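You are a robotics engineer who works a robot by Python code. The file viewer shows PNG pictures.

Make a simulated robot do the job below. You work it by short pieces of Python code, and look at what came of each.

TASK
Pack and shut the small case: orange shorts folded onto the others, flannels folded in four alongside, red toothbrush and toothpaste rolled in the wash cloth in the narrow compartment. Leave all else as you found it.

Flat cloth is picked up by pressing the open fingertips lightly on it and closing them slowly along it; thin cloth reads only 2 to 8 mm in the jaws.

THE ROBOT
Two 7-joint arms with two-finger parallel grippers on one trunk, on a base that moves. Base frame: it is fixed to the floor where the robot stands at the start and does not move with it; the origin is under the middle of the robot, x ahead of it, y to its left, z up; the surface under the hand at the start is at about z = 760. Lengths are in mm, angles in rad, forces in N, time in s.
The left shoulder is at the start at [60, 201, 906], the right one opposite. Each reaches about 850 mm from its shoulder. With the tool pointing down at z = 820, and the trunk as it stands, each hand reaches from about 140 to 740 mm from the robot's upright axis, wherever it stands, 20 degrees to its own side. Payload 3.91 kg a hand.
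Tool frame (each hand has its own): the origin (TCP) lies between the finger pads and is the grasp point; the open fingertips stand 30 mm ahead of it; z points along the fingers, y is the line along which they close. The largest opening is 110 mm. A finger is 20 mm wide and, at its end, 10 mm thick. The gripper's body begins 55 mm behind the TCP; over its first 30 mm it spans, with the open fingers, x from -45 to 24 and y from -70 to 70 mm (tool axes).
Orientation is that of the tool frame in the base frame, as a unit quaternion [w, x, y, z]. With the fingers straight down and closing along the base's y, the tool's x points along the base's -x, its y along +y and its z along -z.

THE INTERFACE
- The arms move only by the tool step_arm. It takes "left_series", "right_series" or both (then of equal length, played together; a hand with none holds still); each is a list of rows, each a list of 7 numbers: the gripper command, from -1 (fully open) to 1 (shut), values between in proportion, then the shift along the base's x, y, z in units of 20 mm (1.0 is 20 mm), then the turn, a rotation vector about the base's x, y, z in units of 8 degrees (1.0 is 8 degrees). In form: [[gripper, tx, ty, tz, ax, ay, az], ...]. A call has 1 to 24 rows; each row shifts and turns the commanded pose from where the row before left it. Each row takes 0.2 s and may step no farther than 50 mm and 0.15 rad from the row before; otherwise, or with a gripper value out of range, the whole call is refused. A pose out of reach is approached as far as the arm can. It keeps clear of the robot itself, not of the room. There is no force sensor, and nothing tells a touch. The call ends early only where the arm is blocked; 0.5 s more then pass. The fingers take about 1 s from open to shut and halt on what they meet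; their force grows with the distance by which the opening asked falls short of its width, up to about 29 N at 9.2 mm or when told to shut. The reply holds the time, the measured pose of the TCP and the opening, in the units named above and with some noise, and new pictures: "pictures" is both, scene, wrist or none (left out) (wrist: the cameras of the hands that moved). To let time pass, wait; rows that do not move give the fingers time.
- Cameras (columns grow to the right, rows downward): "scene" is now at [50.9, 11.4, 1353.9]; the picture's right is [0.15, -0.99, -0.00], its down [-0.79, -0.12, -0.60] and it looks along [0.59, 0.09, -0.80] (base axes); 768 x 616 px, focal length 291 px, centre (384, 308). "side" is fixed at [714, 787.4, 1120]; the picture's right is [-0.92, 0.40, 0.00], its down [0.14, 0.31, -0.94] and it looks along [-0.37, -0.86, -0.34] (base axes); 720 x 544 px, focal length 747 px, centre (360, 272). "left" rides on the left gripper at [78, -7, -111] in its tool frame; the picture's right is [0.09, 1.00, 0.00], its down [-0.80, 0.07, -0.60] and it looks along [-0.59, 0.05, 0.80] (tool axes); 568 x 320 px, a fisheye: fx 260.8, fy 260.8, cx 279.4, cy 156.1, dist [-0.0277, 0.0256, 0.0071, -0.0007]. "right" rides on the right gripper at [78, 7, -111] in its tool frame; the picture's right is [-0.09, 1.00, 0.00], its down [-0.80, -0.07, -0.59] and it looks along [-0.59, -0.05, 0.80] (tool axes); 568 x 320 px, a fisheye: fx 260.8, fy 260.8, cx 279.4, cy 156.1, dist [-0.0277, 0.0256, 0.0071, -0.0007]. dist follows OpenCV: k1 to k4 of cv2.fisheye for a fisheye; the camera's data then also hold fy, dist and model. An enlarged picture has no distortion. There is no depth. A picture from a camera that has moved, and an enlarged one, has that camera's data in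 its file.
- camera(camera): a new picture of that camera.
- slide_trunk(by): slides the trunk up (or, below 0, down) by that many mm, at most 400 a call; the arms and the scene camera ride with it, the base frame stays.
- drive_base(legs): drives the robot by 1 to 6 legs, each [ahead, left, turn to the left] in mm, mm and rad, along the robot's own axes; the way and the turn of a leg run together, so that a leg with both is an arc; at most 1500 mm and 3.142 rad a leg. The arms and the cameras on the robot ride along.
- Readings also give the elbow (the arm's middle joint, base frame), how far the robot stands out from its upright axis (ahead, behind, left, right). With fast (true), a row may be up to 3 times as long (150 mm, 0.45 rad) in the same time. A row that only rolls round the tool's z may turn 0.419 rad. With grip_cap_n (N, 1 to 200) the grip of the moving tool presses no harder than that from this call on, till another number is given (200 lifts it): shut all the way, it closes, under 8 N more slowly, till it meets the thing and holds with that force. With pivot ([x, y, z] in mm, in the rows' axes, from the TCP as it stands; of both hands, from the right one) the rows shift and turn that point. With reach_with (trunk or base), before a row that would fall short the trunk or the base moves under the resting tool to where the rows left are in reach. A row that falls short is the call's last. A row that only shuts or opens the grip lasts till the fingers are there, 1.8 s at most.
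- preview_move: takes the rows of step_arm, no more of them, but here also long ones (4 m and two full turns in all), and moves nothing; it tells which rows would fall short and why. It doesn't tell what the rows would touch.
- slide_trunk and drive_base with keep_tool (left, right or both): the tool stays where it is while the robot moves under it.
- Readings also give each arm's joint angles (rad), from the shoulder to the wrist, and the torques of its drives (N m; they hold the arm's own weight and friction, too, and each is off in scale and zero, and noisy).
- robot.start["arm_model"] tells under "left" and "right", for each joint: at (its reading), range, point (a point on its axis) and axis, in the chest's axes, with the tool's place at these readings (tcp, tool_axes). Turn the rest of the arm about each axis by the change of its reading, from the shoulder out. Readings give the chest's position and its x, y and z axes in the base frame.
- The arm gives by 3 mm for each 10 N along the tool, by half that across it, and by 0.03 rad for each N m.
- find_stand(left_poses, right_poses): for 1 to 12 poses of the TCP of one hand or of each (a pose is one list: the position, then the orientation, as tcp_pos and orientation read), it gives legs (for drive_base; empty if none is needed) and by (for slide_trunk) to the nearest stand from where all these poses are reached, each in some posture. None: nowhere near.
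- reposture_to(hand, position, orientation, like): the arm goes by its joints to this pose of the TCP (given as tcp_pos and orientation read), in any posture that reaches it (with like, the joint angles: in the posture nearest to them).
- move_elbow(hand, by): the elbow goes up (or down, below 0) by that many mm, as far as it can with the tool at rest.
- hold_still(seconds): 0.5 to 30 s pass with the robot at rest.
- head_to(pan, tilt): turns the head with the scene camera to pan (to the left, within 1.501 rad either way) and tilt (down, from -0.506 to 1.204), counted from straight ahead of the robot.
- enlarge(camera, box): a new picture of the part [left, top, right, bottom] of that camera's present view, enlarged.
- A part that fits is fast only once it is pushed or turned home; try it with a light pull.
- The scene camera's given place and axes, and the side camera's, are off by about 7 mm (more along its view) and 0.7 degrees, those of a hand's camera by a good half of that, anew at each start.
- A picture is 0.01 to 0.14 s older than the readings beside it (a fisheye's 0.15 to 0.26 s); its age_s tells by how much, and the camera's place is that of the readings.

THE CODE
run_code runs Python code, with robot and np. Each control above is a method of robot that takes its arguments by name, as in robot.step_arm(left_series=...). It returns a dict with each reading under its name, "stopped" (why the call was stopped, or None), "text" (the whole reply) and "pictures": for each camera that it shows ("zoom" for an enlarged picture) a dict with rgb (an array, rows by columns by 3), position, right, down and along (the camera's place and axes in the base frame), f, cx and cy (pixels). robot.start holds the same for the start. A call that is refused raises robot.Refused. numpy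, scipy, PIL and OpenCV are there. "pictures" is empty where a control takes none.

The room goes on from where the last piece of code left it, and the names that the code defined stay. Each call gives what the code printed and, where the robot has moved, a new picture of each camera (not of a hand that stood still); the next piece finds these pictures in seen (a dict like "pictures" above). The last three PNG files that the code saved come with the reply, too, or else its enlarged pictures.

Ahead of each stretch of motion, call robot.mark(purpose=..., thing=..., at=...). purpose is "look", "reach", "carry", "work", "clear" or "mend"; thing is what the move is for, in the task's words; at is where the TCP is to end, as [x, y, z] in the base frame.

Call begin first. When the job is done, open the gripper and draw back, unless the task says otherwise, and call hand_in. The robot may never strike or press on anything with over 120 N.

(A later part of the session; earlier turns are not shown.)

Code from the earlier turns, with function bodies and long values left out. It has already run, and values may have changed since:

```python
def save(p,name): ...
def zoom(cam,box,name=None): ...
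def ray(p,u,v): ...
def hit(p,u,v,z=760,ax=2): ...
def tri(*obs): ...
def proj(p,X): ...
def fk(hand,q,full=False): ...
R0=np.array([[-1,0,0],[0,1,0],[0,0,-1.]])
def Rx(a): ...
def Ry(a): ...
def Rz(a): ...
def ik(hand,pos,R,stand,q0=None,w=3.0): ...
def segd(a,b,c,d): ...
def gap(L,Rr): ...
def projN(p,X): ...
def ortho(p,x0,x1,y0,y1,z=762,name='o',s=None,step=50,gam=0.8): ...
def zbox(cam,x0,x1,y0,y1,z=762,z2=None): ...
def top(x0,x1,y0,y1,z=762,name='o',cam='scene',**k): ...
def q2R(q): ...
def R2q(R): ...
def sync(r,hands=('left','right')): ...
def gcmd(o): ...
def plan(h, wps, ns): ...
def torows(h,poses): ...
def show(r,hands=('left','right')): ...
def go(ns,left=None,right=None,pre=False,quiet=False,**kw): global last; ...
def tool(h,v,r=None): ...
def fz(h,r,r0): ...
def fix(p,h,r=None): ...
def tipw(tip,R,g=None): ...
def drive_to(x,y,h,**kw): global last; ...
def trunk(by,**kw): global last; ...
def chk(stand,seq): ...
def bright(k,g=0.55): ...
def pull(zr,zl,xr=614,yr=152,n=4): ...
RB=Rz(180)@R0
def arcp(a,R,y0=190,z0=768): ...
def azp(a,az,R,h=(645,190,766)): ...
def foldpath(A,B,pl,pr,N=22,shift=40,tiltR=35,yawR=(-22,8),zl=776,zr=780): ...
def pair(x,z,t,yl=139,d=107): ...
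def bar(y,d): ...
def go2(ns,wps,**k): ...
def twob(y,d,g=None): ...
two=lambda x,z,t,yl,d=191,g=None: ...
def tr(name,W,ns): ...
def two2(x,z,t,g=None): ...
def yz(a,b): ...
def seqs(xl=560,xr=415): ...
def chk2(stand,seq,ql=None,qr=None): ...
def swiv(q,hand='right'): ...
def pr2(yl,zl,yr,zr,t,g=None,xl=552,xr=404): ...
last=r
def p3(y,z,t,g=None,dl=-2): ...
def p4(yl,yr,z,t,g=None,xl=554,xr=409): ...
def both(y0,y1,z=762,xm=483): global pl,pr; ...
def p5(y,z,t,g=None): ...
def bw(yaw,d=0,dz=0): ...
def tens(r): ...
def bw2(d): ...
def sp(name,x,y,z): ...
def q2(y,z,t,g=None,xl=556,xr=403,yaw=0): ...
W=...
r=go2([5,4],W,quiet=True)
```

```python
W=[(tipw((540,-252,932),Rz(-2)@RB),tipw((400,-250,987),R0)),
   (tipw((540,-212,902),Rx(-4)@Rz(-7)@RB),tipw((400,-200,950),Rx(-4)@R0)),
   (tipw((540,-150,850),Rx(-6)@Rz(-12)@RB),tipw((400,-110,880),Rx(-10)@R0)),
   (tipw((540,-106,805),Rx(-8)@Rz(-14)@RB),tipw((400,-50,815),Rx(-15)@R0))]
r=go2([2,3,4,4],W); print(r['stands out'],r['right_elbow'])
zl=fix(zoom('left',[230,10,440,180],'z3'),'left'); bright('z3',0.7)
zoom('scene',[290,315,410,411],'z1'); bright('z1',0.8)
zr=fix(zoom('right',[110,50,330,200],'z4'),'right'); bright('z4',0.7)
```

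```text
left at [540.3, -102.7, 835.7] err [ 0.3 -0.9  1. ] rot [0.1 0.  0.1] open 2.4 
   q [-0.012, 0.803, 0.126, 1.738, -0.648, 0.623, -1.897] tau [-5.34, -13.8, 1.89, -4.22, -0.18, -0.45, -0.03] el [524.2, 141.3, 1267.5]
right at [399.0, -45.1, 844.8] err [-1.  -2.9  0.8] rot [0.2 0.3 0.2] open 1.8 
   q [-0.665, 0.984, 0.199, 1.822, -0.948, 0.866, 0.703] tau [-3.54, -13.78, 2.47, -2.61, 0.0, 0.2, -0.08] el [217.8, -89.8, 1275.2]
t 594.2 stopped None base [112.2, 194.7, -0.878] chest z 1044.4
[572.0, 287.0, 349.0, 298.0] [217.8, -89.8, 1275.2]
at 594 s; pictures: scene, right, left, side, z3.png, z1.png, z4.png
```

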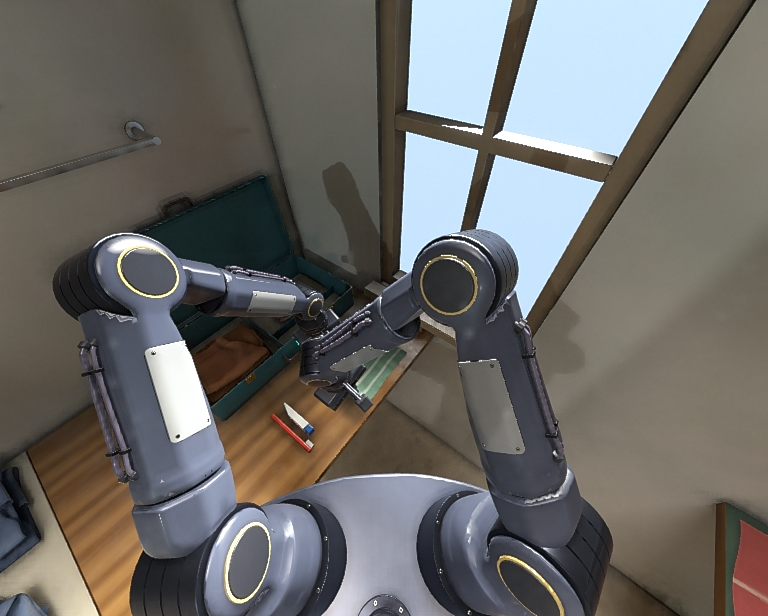

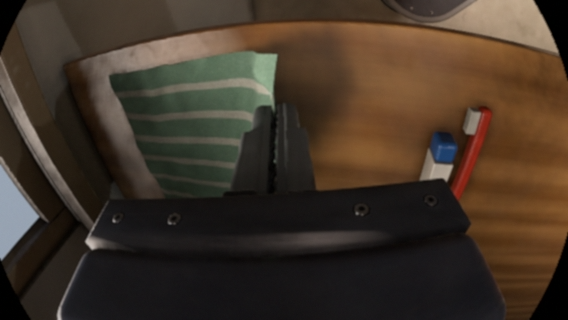

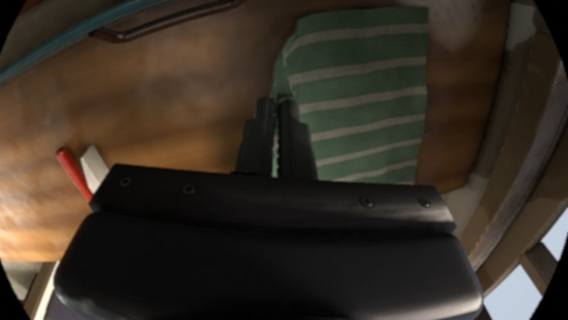

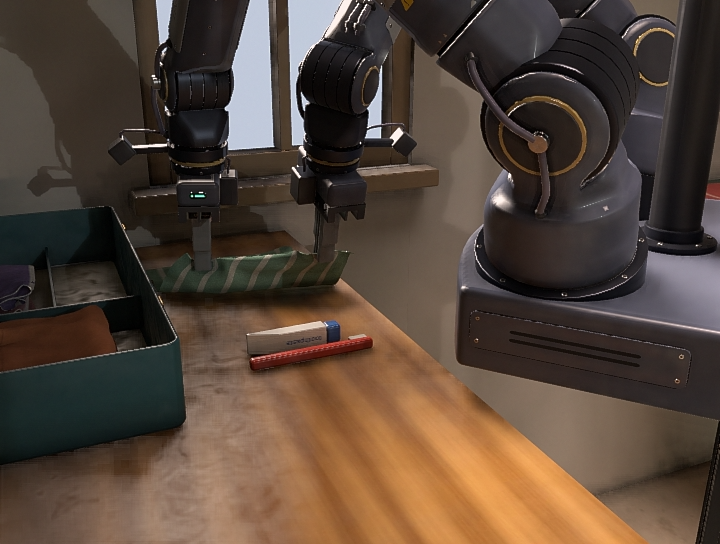

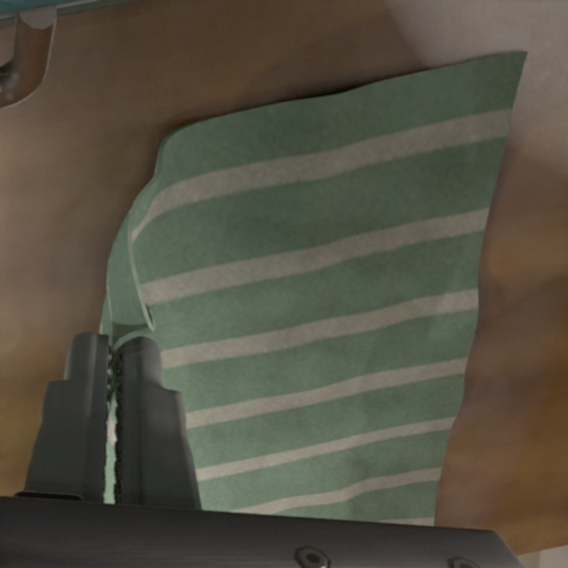

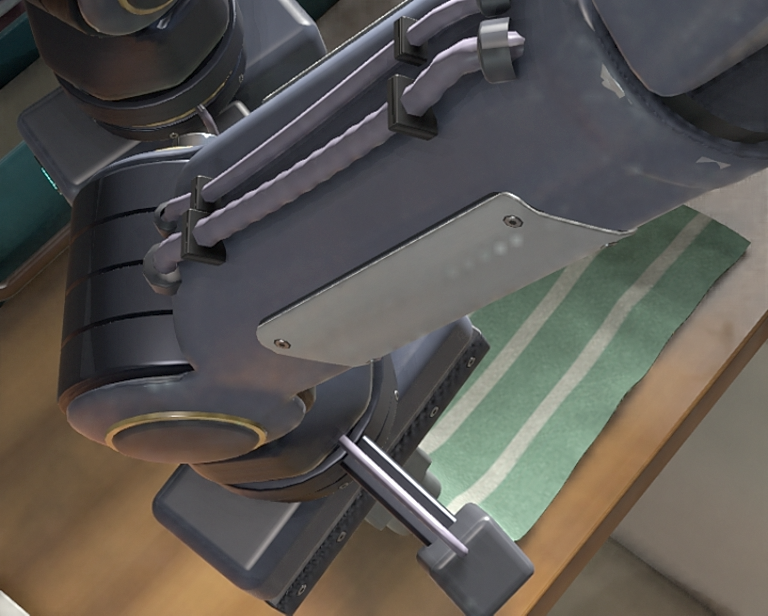

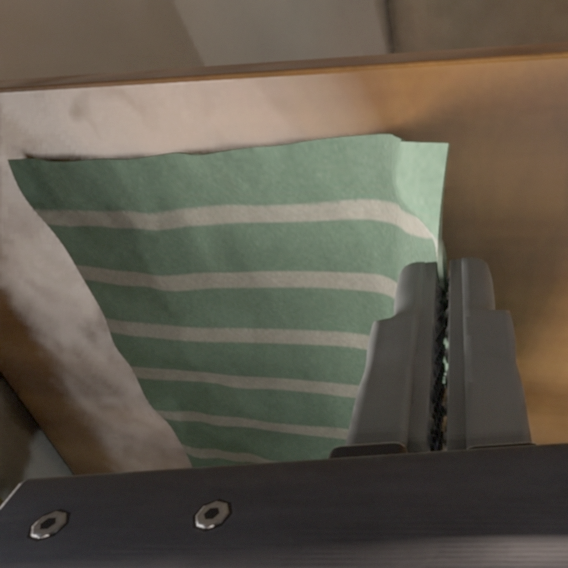

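```python
zl=fix(zoom('left',[255,50,325,120],'z3'),'left'); bright('z3',0.6)
zoom('side',[145,225,265,315],'a7'); bright('a7',0.55)
zoom('side',[245,225,365,315],'a8'); bright('a8',0.55)
pl=fix(robot.camera(camera='left')['pictures']['left'],'left')
for uv in [(428,8),(298,17),(415,183)]: print(hit(pl,*uv,761))
pr=fix(robot.camera(camera='right')['pictures']['right'],'right')
for uv in [(111,74),(250,52)]: print(hit(pr,*uv,761))
```

```text
[ 592.  -246.5  761. ]
[ 590.1 -133.2  761. ]
[ 392.9 -256.8  761. ]
[ 375.2 -263.6  761. ]
[369.6 -87.7 761. ]
at 594 s; pictures: z3.png, a7.png, a8.png
```

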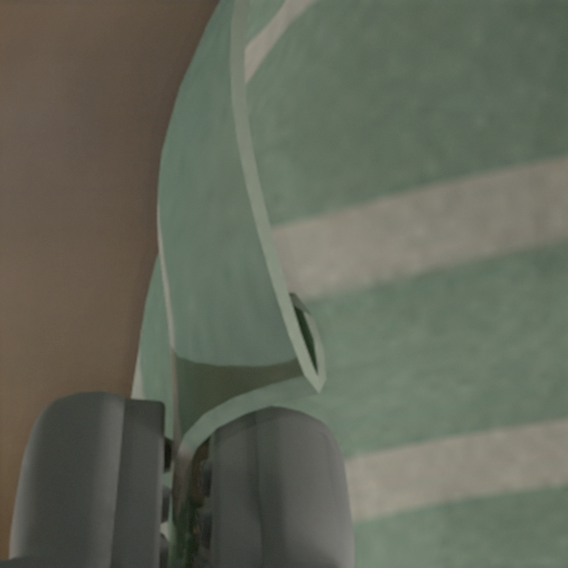

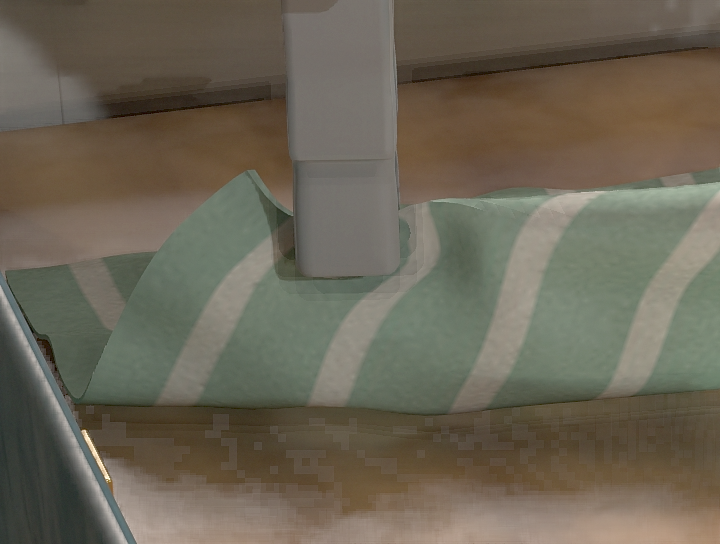

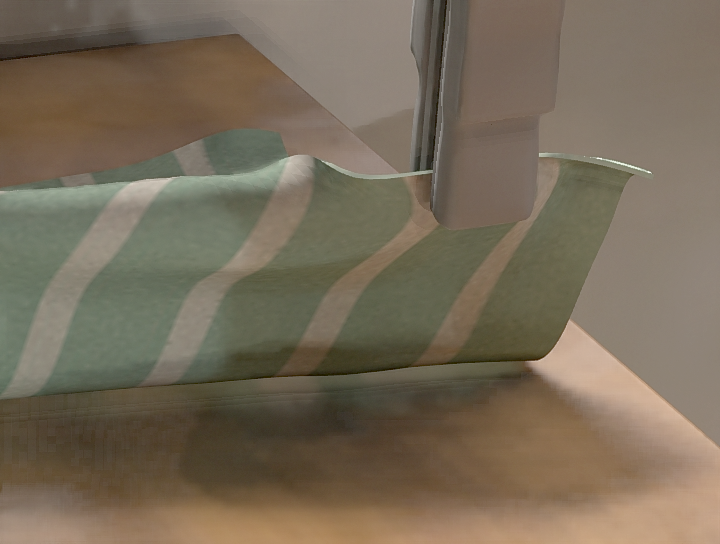

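```python
W=[(tipw((542,-82,775),Rx(-12)@Rz(-14)@RB),tipw((402,-24,773),Rx(-20)@R0))]
r=go2([4],W,quiet=True)
robot.mark(purpose='mend',thing='wash cloth',at=[548,-75,860])
r=go([3,4],left=[tipw((544,-70,778),Rx(-12)@Rz(-12)@RB,28),tipw((548,-75,832),RB,44)])
zl=fix(zoom('left',[180,10,400,180],'z3'),'left'); bright('z3',0.6)
zoom('side',[130,225,330,375],'a7'); bright('a7',0.6)
pl=fix(robot.camera(camera='left')['pictures']['left'],'left')
ortho(pl,440,620,-200,20,764,'a4',step=10,s=4.5,gam=0.6)
```

```text
left at [548.7, -75.2, 862.5] err [ 0.7 -0.2  0.5] rot [ 0.   0.3 -0.3] open 44.5 
   q [-0.056, 0.74, 0.077, 1.714, -0.56, 0.813, -1.744] tau [-4.86, -13.24, 1.73, -3.96, -0.09, -0.17, -0.02] el [510.3, 149.2, 1282.0]
t 597.8 stopped None base [112.2, 194.7, -0.878] chest z 1044.3
a4 px->mm: x=620-row/4.500, y=20-col/4.500
at 598 s; pictures: scene, right, left, side, z3.png, a7.png, a4.png
```

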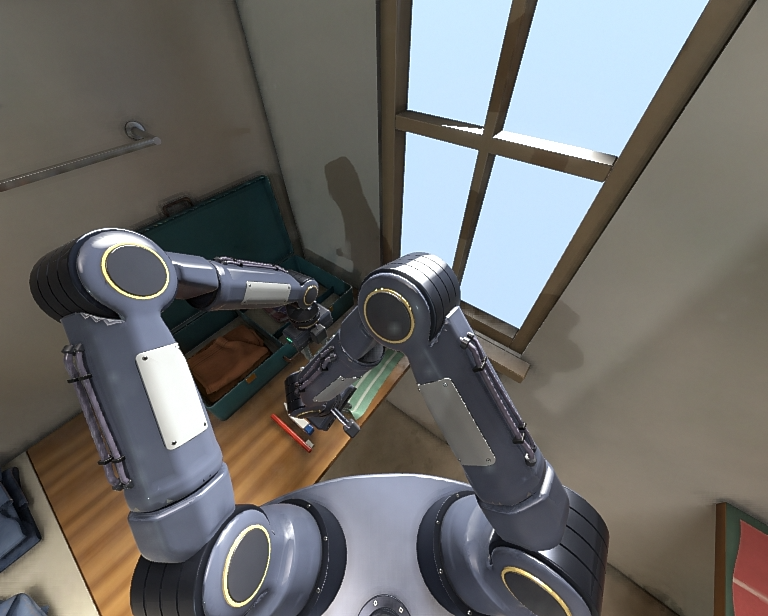

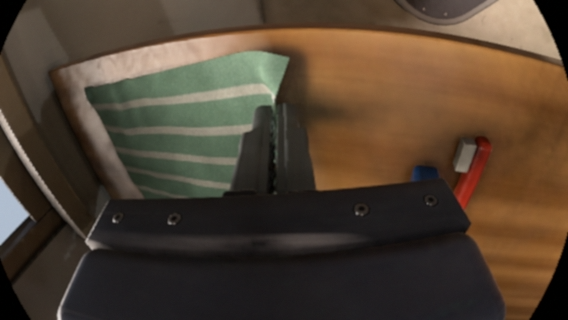

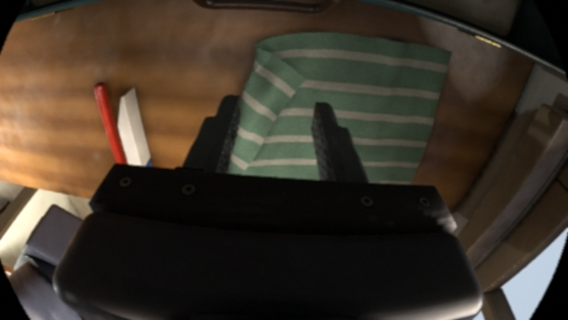

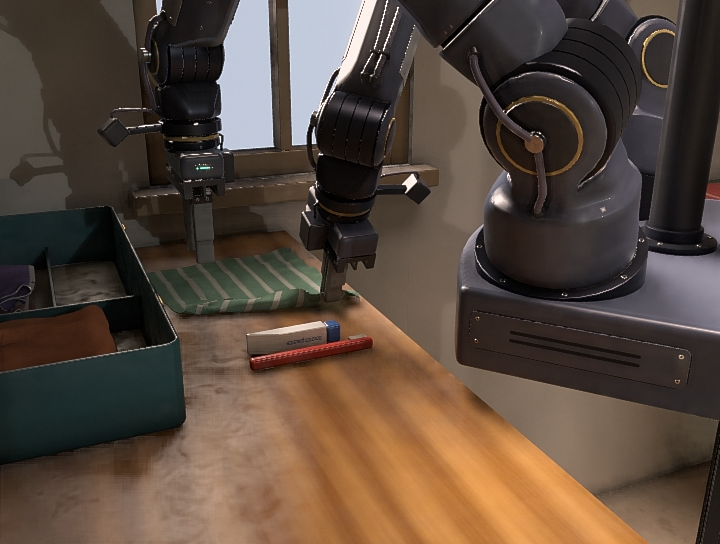

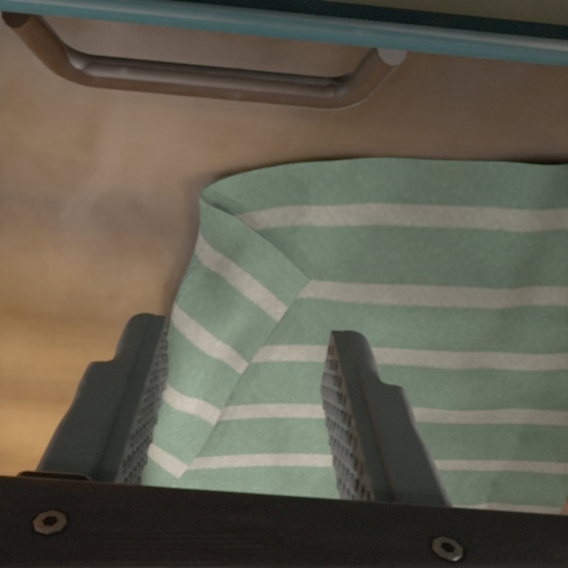

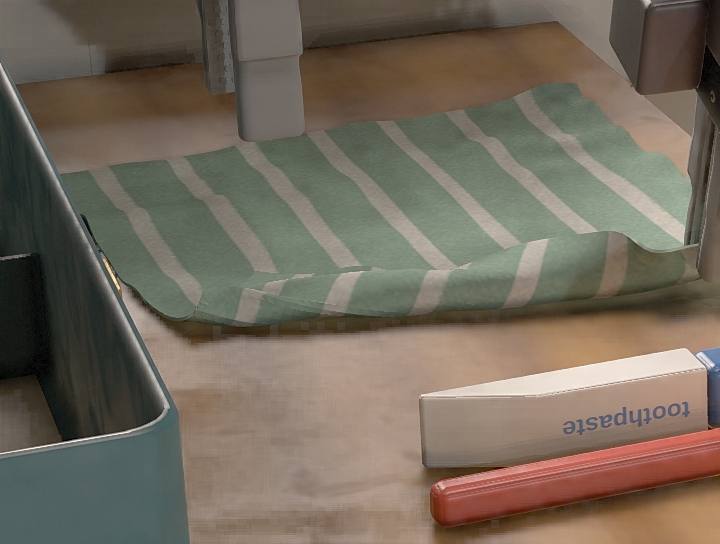

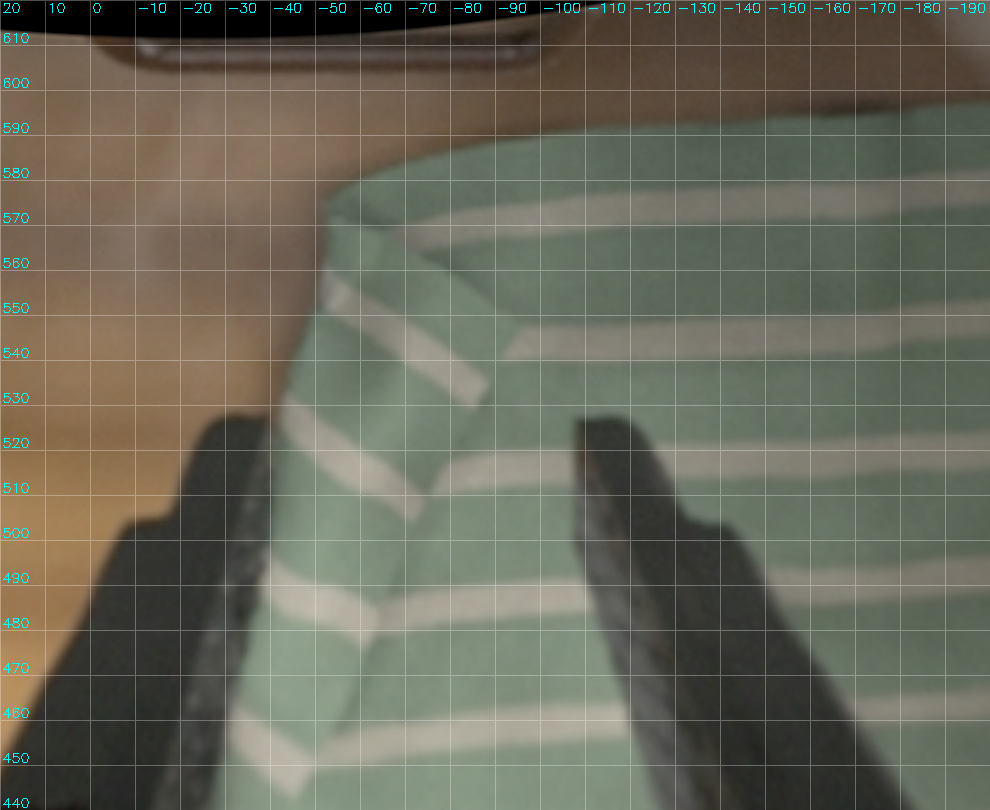

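```python
Rs_=Rz(-22)@RB; n=np.array([.40,.917,0]); p0=np.array([524.5,-107.,763.0])
robot.mark(purpose='mend',thing='wash cloth',at=[563,-20,805])
r0=last
r=go([4,2],left=[tipw(p0+[1,0,10],Rs_,0),tipw(p0,Rs_,0)],quiet=True); print(r['left_tcp_pos'],fz('left',r,r0))
r=go([4,3,2],left=[tipw(p0+45*n+[0,0,.3],Rs_,0),tipw(p0+82*n+[0,0,3],Rs_,0),tipw(p0+100*n+[0,0,12],Rs_,0)])
zl=fix(zoom('left',[200,10,420,180],'z3'),'left'); bright('z3',0.6)
zoom('side',[130,225,330,375],'a7'); bright('a7',0.6)
pl=fix(robot.camera(camera='left')['pictures']['left'],'left')
ortho(pl,440,620,-200,20,764,'a4',step=10,s=4.5,gam=0.6)
```

```text
[524.2, -107.9, 793.6] [-3.1  1.   6.5]
left at [564.2, -18.1, 805.8] err [-0.3 -2.8  0.8] rot [-0.   0.4 -0.1] open 0.0 
   q [0.124, 0.768, 0.094, 1.857, -0.74, 0.635, -2.079] tau [-4.48, -12.94, 2.35, -3.47, 0.07, 0.01, -0.12] el [540.0, 169.1, 1262.9]
t 601.6 stopped None base [112.2, 194.7, -0.878] chest z 1044.3
a4 px->mm: x=620-row/4.500, y=20-col/4.500
at 602 s; pictures: scene, left, side, z3.png, a7.png, a4.png
```

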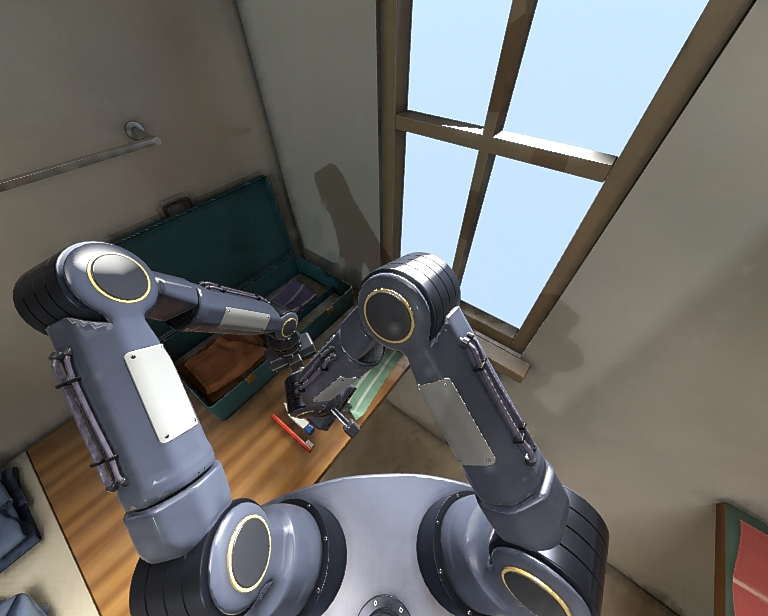

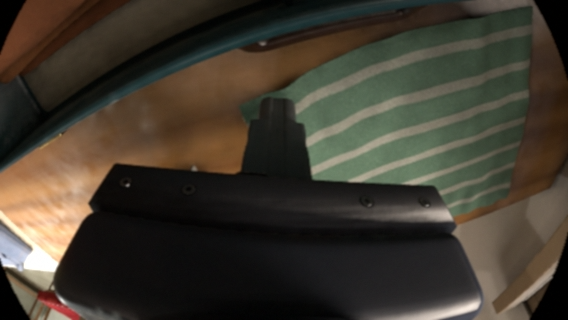

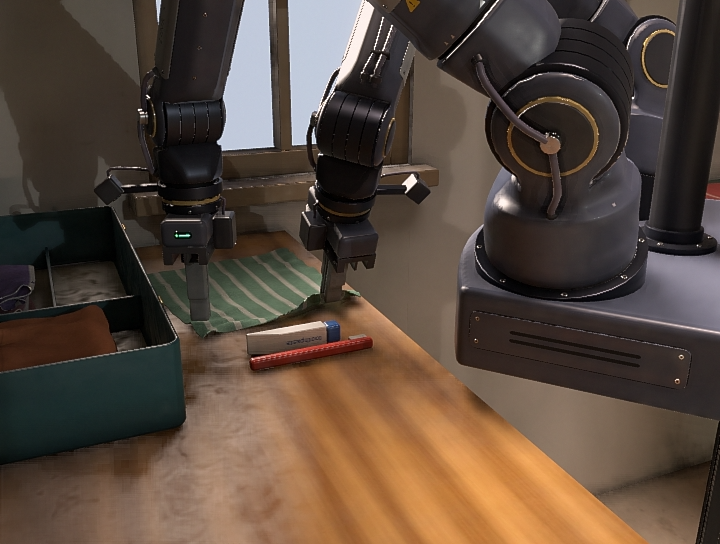

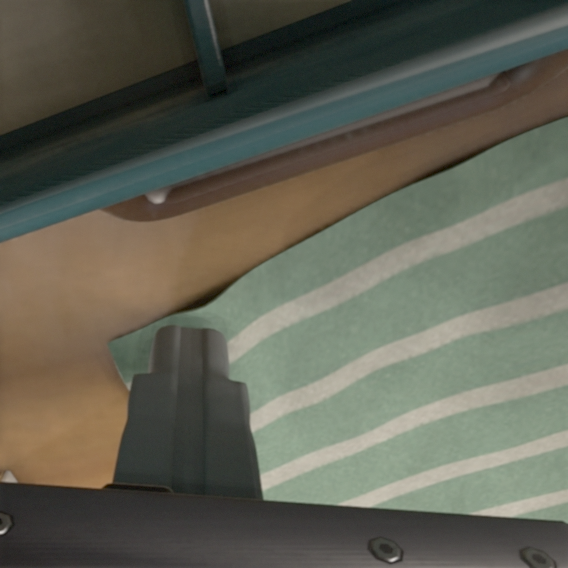

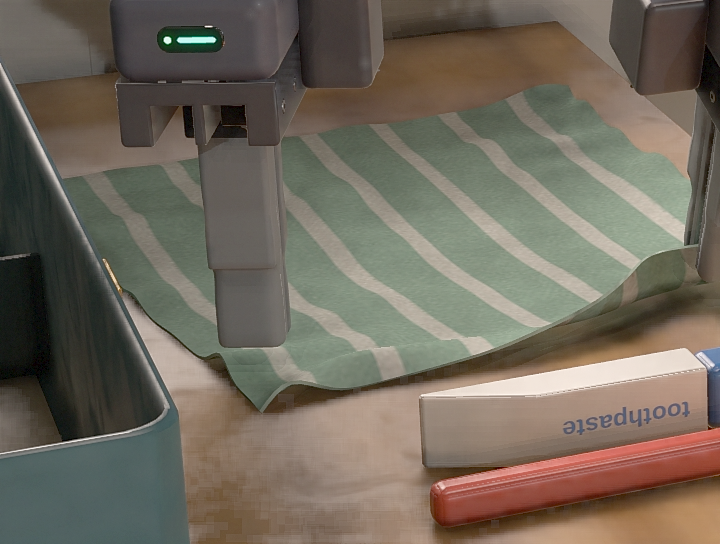

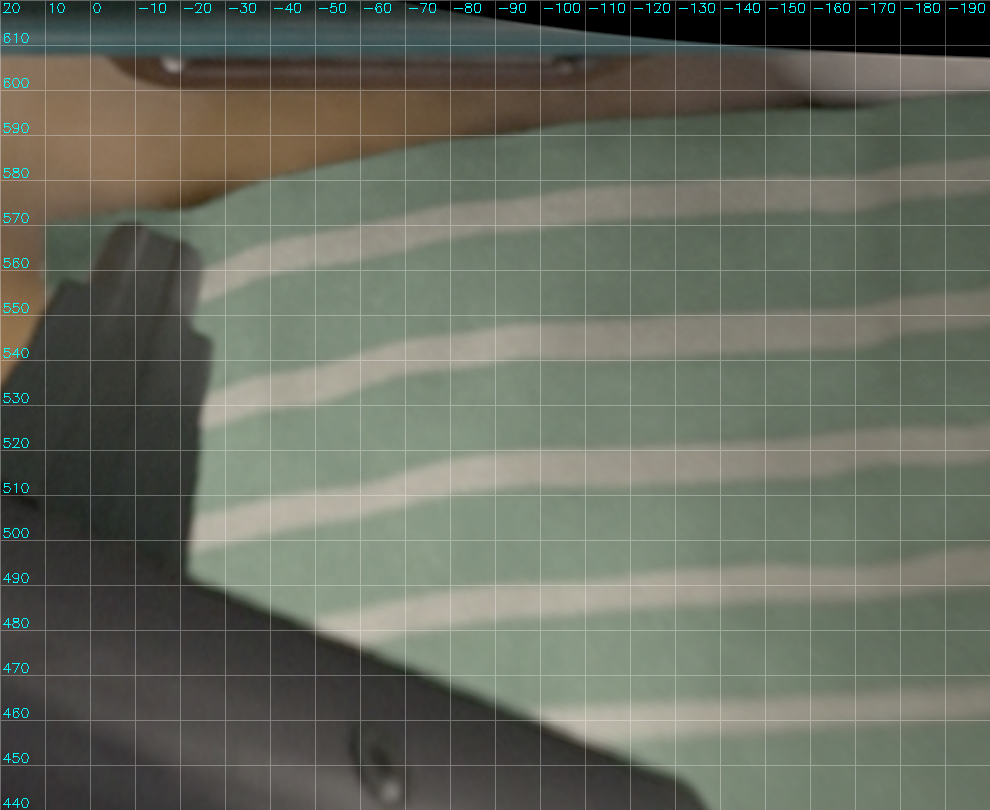

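```python
robot.mark(purpose='reach',thing='red toothbrush and toothpaste',at=[476,86,820])
Lw=[tipw((560,-5,800),Rz(-16)@RB,15),tipw((535,40,812),Rz(-9)@RB,40),tipw((485,80,808),Rz(-2)@RB,56),tipw((476,86.3,791),RB,56)]
Rw=[tipw((402,-10,774),Rx(-20)@R0,30),tipw((385,-5,805),Rx(-12)@R0,32),tipw((335,-55,835),Rx(-3)@R0,32),tipw((325,-75,840),R0,32)]
go([3,3,4,2],left=Lw,right=Rw,pre=True)
r=go([3,3,4,2],left=Lw,right=Rw); print(r['stands out'])
top(340,630,-290,130,762,'a1',step=20)
pl=fix(robot.camera(camera='left')['pictures']['left'],'left')
ortho(pl,400,570,20,150,775,'a4',step=10,s=5,gam=0.7)
zoom('side',[130,225,380,400],'a7'); bright('a7',0.6)
```

```text
left max step 20.5 mm 0.041 rad
right max step 24.3 mm 0.047 rad
every row is in reach
left at [475.3, 84.7, 821.9] err [-0.7 -1.6  0.9] rot [ 0.   0.  -0.2] open 55.9 
   q [-0.105, 0.557, -0.171, 2.342, -0.857, 0.346, -1.485] tau [-2.79, -9.3, 0.94, -1.76, 0.01, 0.0, -0.08] el [483.0, 196.9, 1320.6]
right at [324.3, -75.7, 869.9] err [-0.7 -0.7 -0.1] rot [ 0.2 -0.1  0.2] open 32.3 
   q [-0.323, 0.744, 0.326, 2.047, -0.784, 0.754, 0.393] tau [-3.61, -10.71, 2.45, -3.31, 0.07, 0.14, -0.07] el [124.9, -159.4, 1303.8]
t 604.6 stopped None base [112.2, 194.7, -0.878] chest z 1044.4
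[400.0, 287.0, 343.0, 295.0]
a1 px->mm: x=630-row/2.381, y=130-col/2.381
a4 px->mm: x=570-row/5.000, y=150-col/5.000
at 605 s; pictures: scene, right, left, side, a1.png, a4.png, a7.png
```

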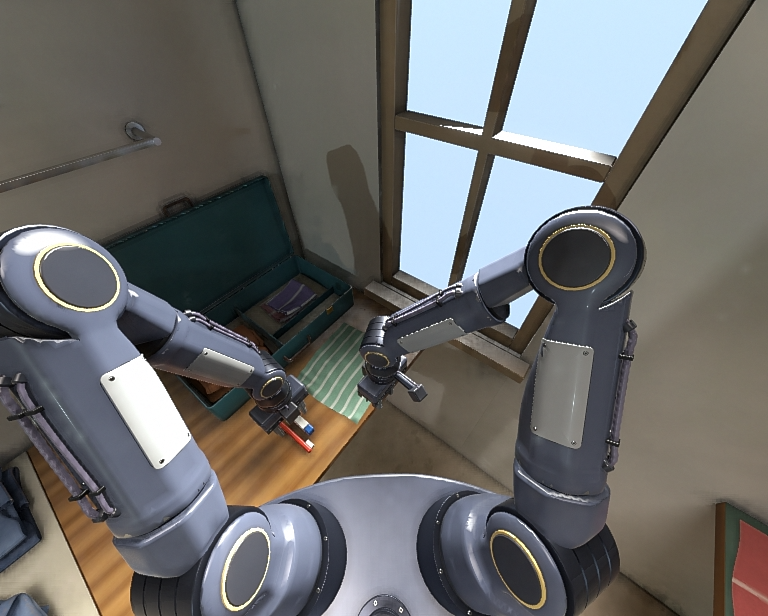

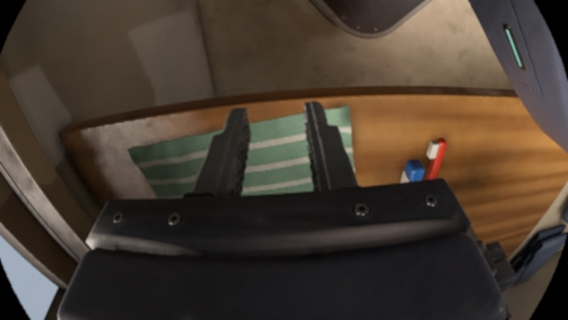

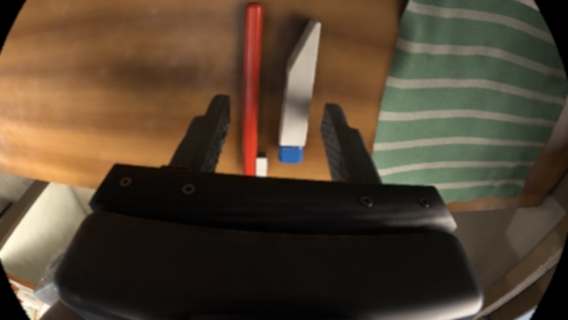

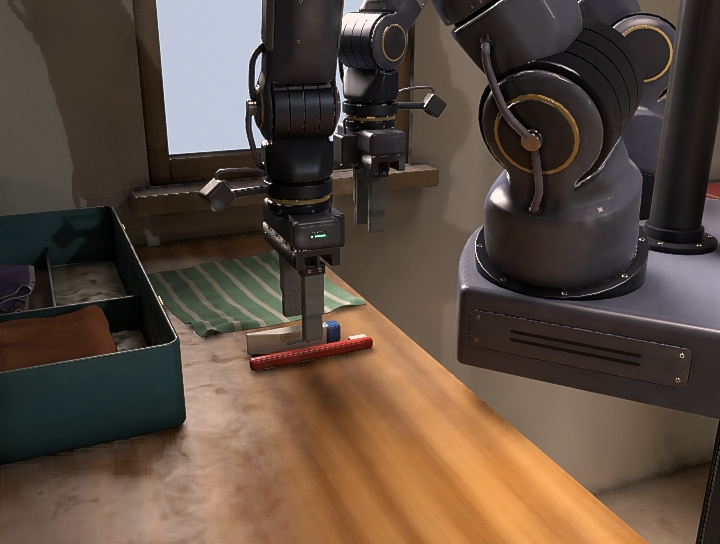

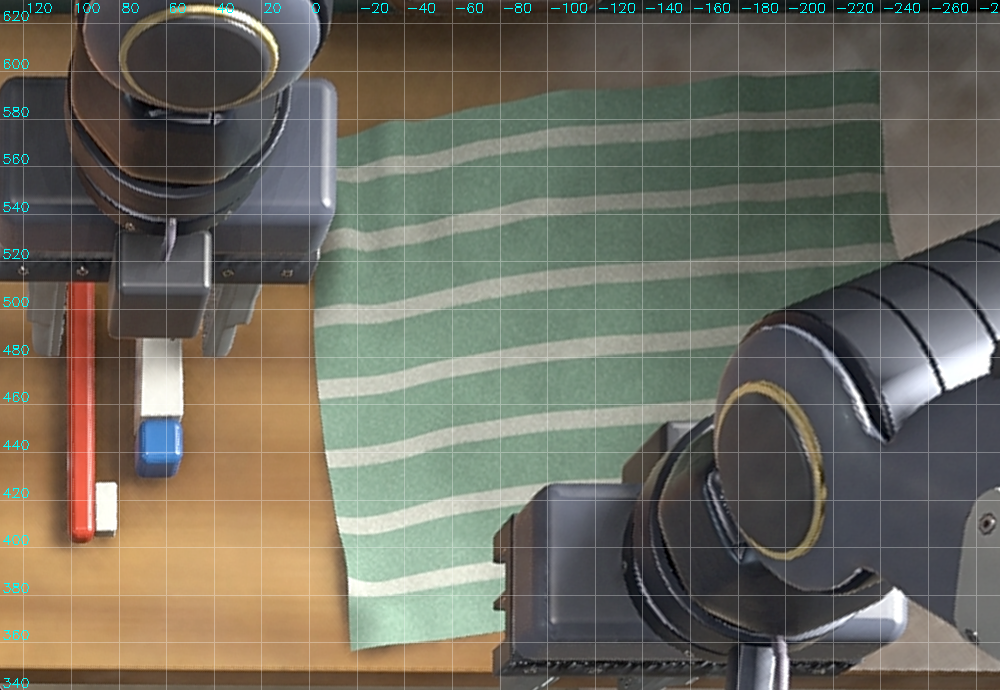

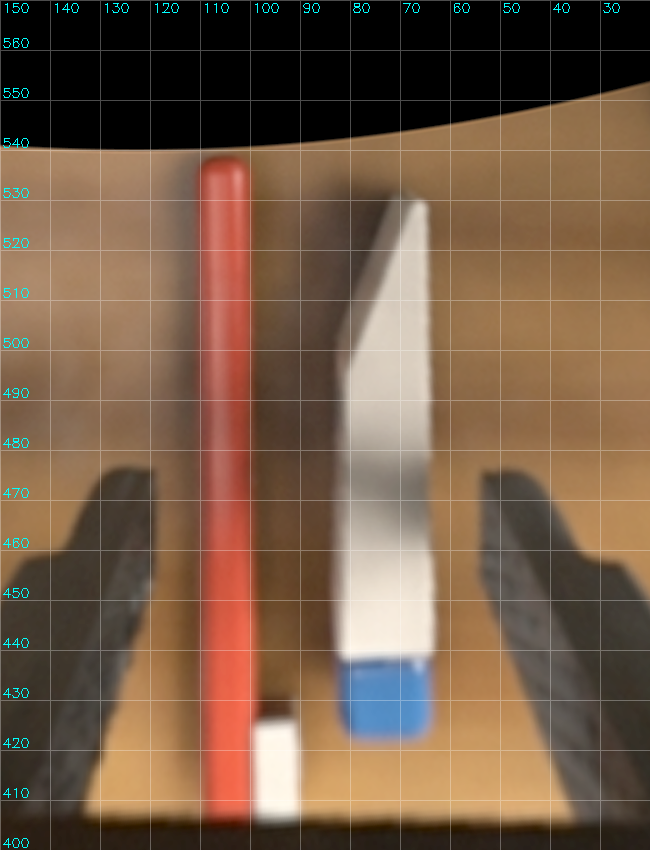

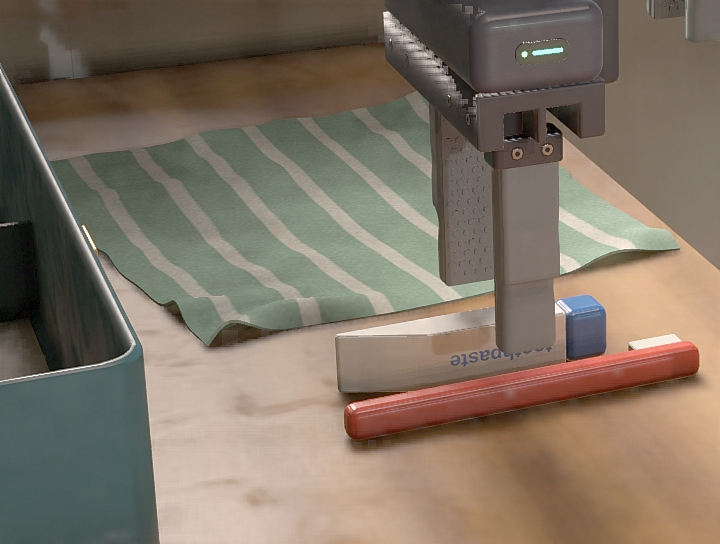

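```python
go([3],left=[tipw((476,86.0,763.3),RB,56)],quiet=True,grip_cap_n=10)
r=go([6,2],left=[(None,None,26),(None,None,0)])
zl=fix(zoom('left',[200,0,360,170],'z3'),'left'); bright('z3',0.7)
top(385,500,50,130,772,'a5',step=10)
```

```text
left at [474.7, 85.8, 792.5] err [-1.3 -0.2 -0.8] rot [ 0.2 -0.  -0.2] open 27.5 
   q [-0.164, 0.677, -0.276, 2.332, -0.946, 0.225, -1.389] tau [-3.23, -9.05, 0.37, -1.23, 0.0, -0.08, -0.05] el [487.1, 153.9, 1304.1]
t 618.5 stopped None base [112.2, 194.7, -0.878] chest z 1044.3
a5 px->mm: x=500-row/7.826, y=130-col/7.826
at 620 s; pictures: scene, left, side, z3.png, a5.png
```

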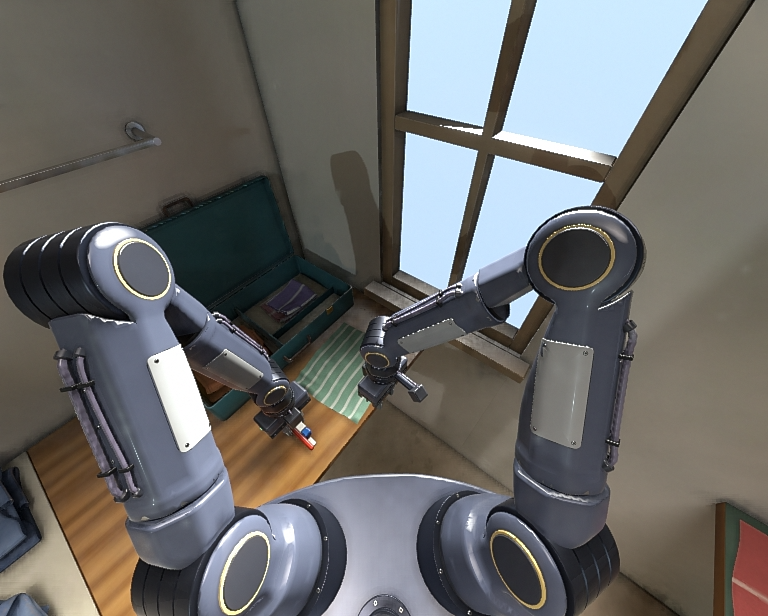

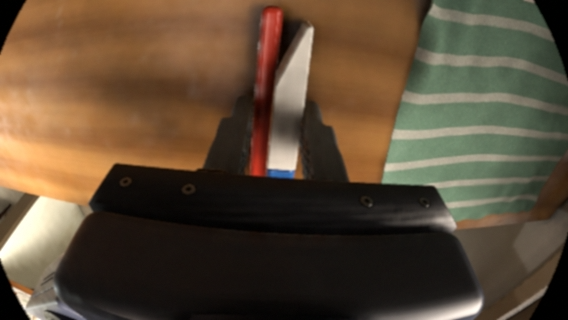

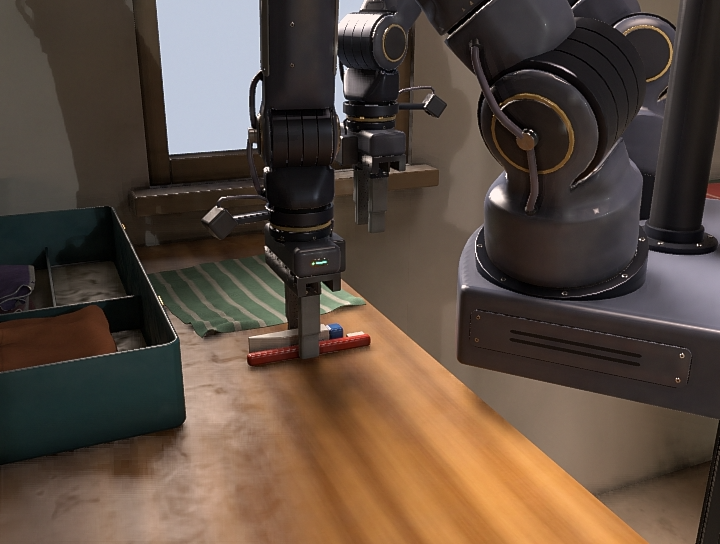

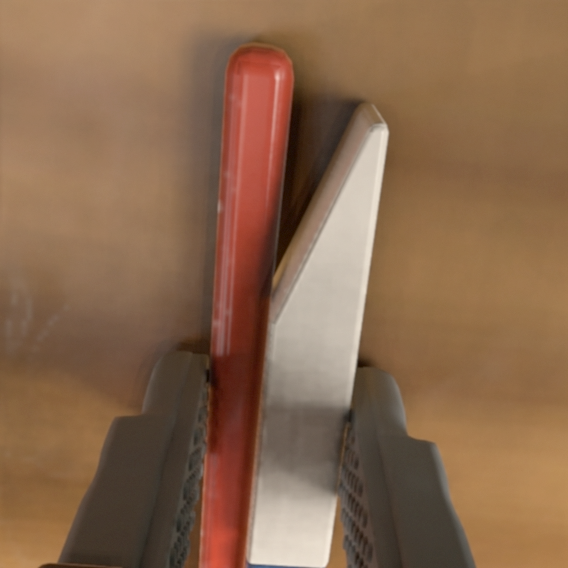

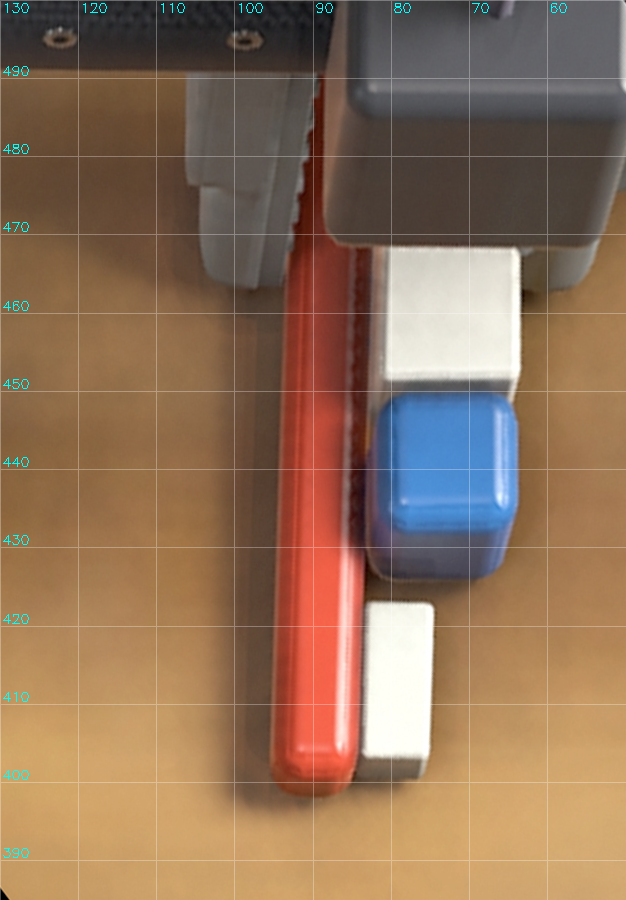

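```python
Rp=Rz(6.5)@RB
robot.mark(purpose='carry',thing='red toothbrush and toothpaste',at=[483,-96,796])
r=go([3,6,4],left=[tipw((477,70,790),Rz(1)@RB),tipw((482,-84,790),Rz(6)@RB),tipw((483,-96,765.8),Rp)],right=[(None,None,None),tipw((322,-70,842),R0,32),(None,None,None)])
zl=fix(zoom('left',[170,0,390,170],'z3'),'left'); bright('z3',0.7)
zoom('side',[130,225,380,400],'a7'); bright('a7',0.6)
```

```text
left at [481.7, -96.4, 795.7] err [-1.3 -0.4 -0.1] rot [-0.1  0.1  0. ] open 27.5 
   q [-0.195, 0.922, 0.019, 1.768, -0.639, 0.623, -1.393] tau [-4.82, -14.49, 1.56, -3.22, -0.04, -0.12, -0.05] el [494.4, 88.5, 1254.5]
right at [320.7, -71.5, 872.8] err [-1.3 -1.5  0.8] rot [ 0.2 -0.1  0.2] open 32.3 
   q [-0.333, 0.733, 0.328, 2.065, -0.782, 0.75, 0.408] tau [-3.8, -10.69, 2.49, -3.15, 0.05, 0.07, -0.04] el [123.5, -152.8, 1307.1]
t 623.1 stopped None base [112.2, 194.7, -0.878] chest z 1044.3
at 624 s; pictures: scene, right, left, side, z3.png, a7.png
```

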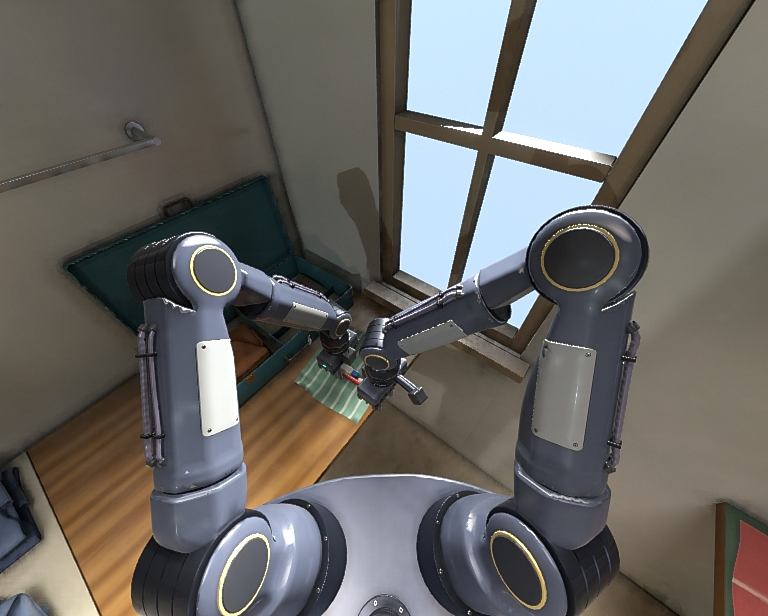

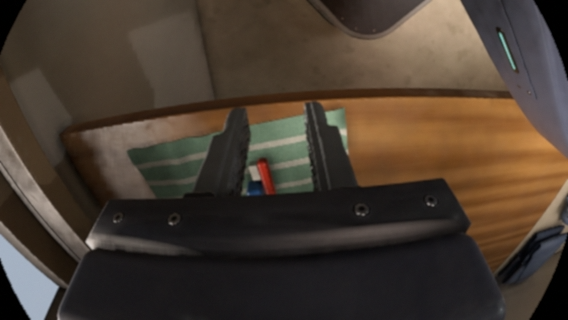

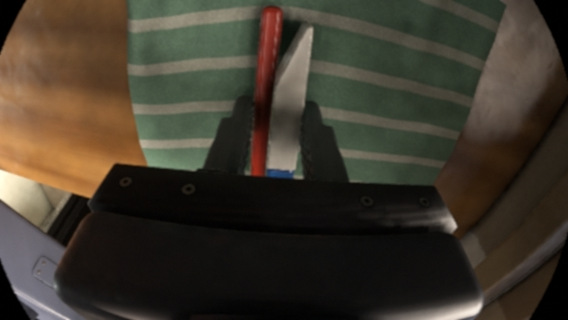

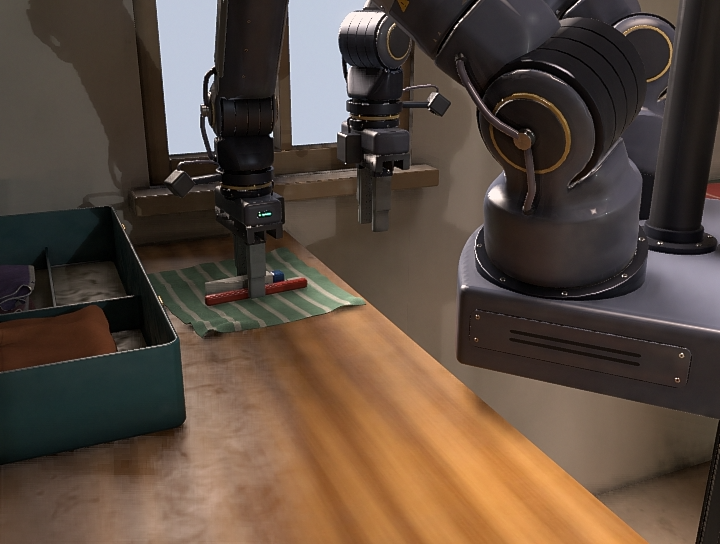

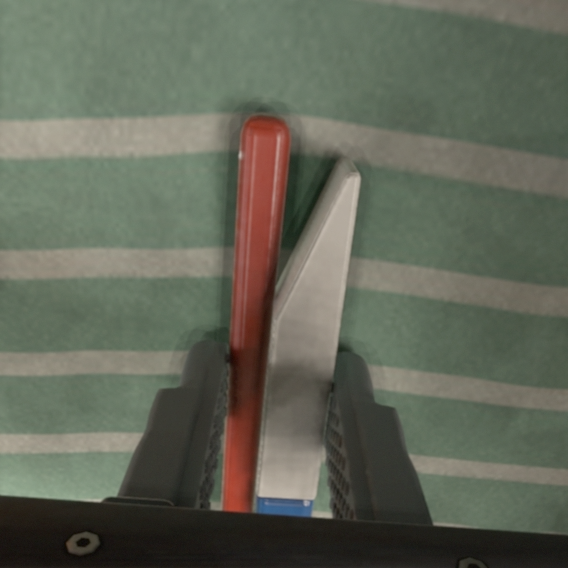

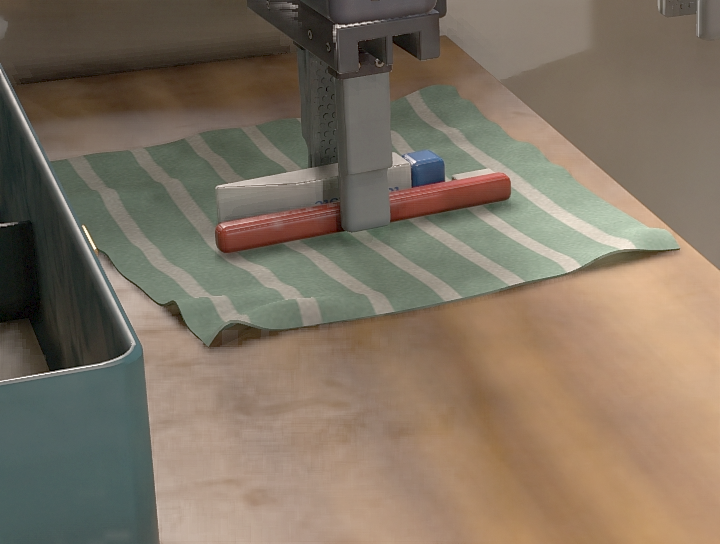

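```python
top(340,630,-110,50,763,'a1',step=10)
robot.mark(purpose='clear',thing='red toothbrush and toothpaste',at=[483,-96,825])
go([2],left=[(None,None,39)],quiet=True,grip_cap_n=200)
go([2],left=[tipw((483,-96,794),Rp,39)],quiet=True)
robot.mark(purpose='reach',thing='wash cloth',at=[538,-10,789])
RbL=Rz(4)@RB; RbR=Rz(6)@R0
r=go([3,3],left=[tipw((518,-45,806),RbL,32),tipw((538,-9,788),RbL,32)],right=[tipw((365,-40,815),Rz(4)@R0,32),tipw((394,-22,788),RbR,32)])
both(-150,40,763,xm=470)
zoom('side',[130,225,380,400],'a7'); bright('a7',0.6)
```

```text
a1 px->mm: x=630-row/3.103, y=50-col/3.103
left at [538.7, -9.6, 818.0] err [ 0.7 -0.6  0. ] rot [-0.1  0.2  0. ] open 32.2 
   q [0.017, 0.716, 0.017, 1.946, -0.681, 0.588, -1.609] tau [-4.66, -11.89, 1.46, -2.98, -0.07, -0.14, -0.04] el [521.6, 167.1, 1281.6]
right at [393.7, -22.4, 818.4] err [-0.3 -0.4  0.4] rot [ 0.1  0.1 -0. ] open 32.3 
   q [-0.48, 1.03, 0.311, 1.836, -0.857, 0.738, 0.469] tau [-3.78, -13.73, 2.9, -2.66, -0.04, -0.08, 0.0] el [212.7, -136.0, 1253.8]
t 634.8 stopped None base [112.2, 194.7, -0.878] chest z 1044.6
o3 px->mm: x=620-row/4.000, y=40-col/4.000
o4 px->mm: x=470-row/4.000, y=40-col/4.000
at 635 s; pictures: scene, right, left, side, a1.png, o5.png, a7.png
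```

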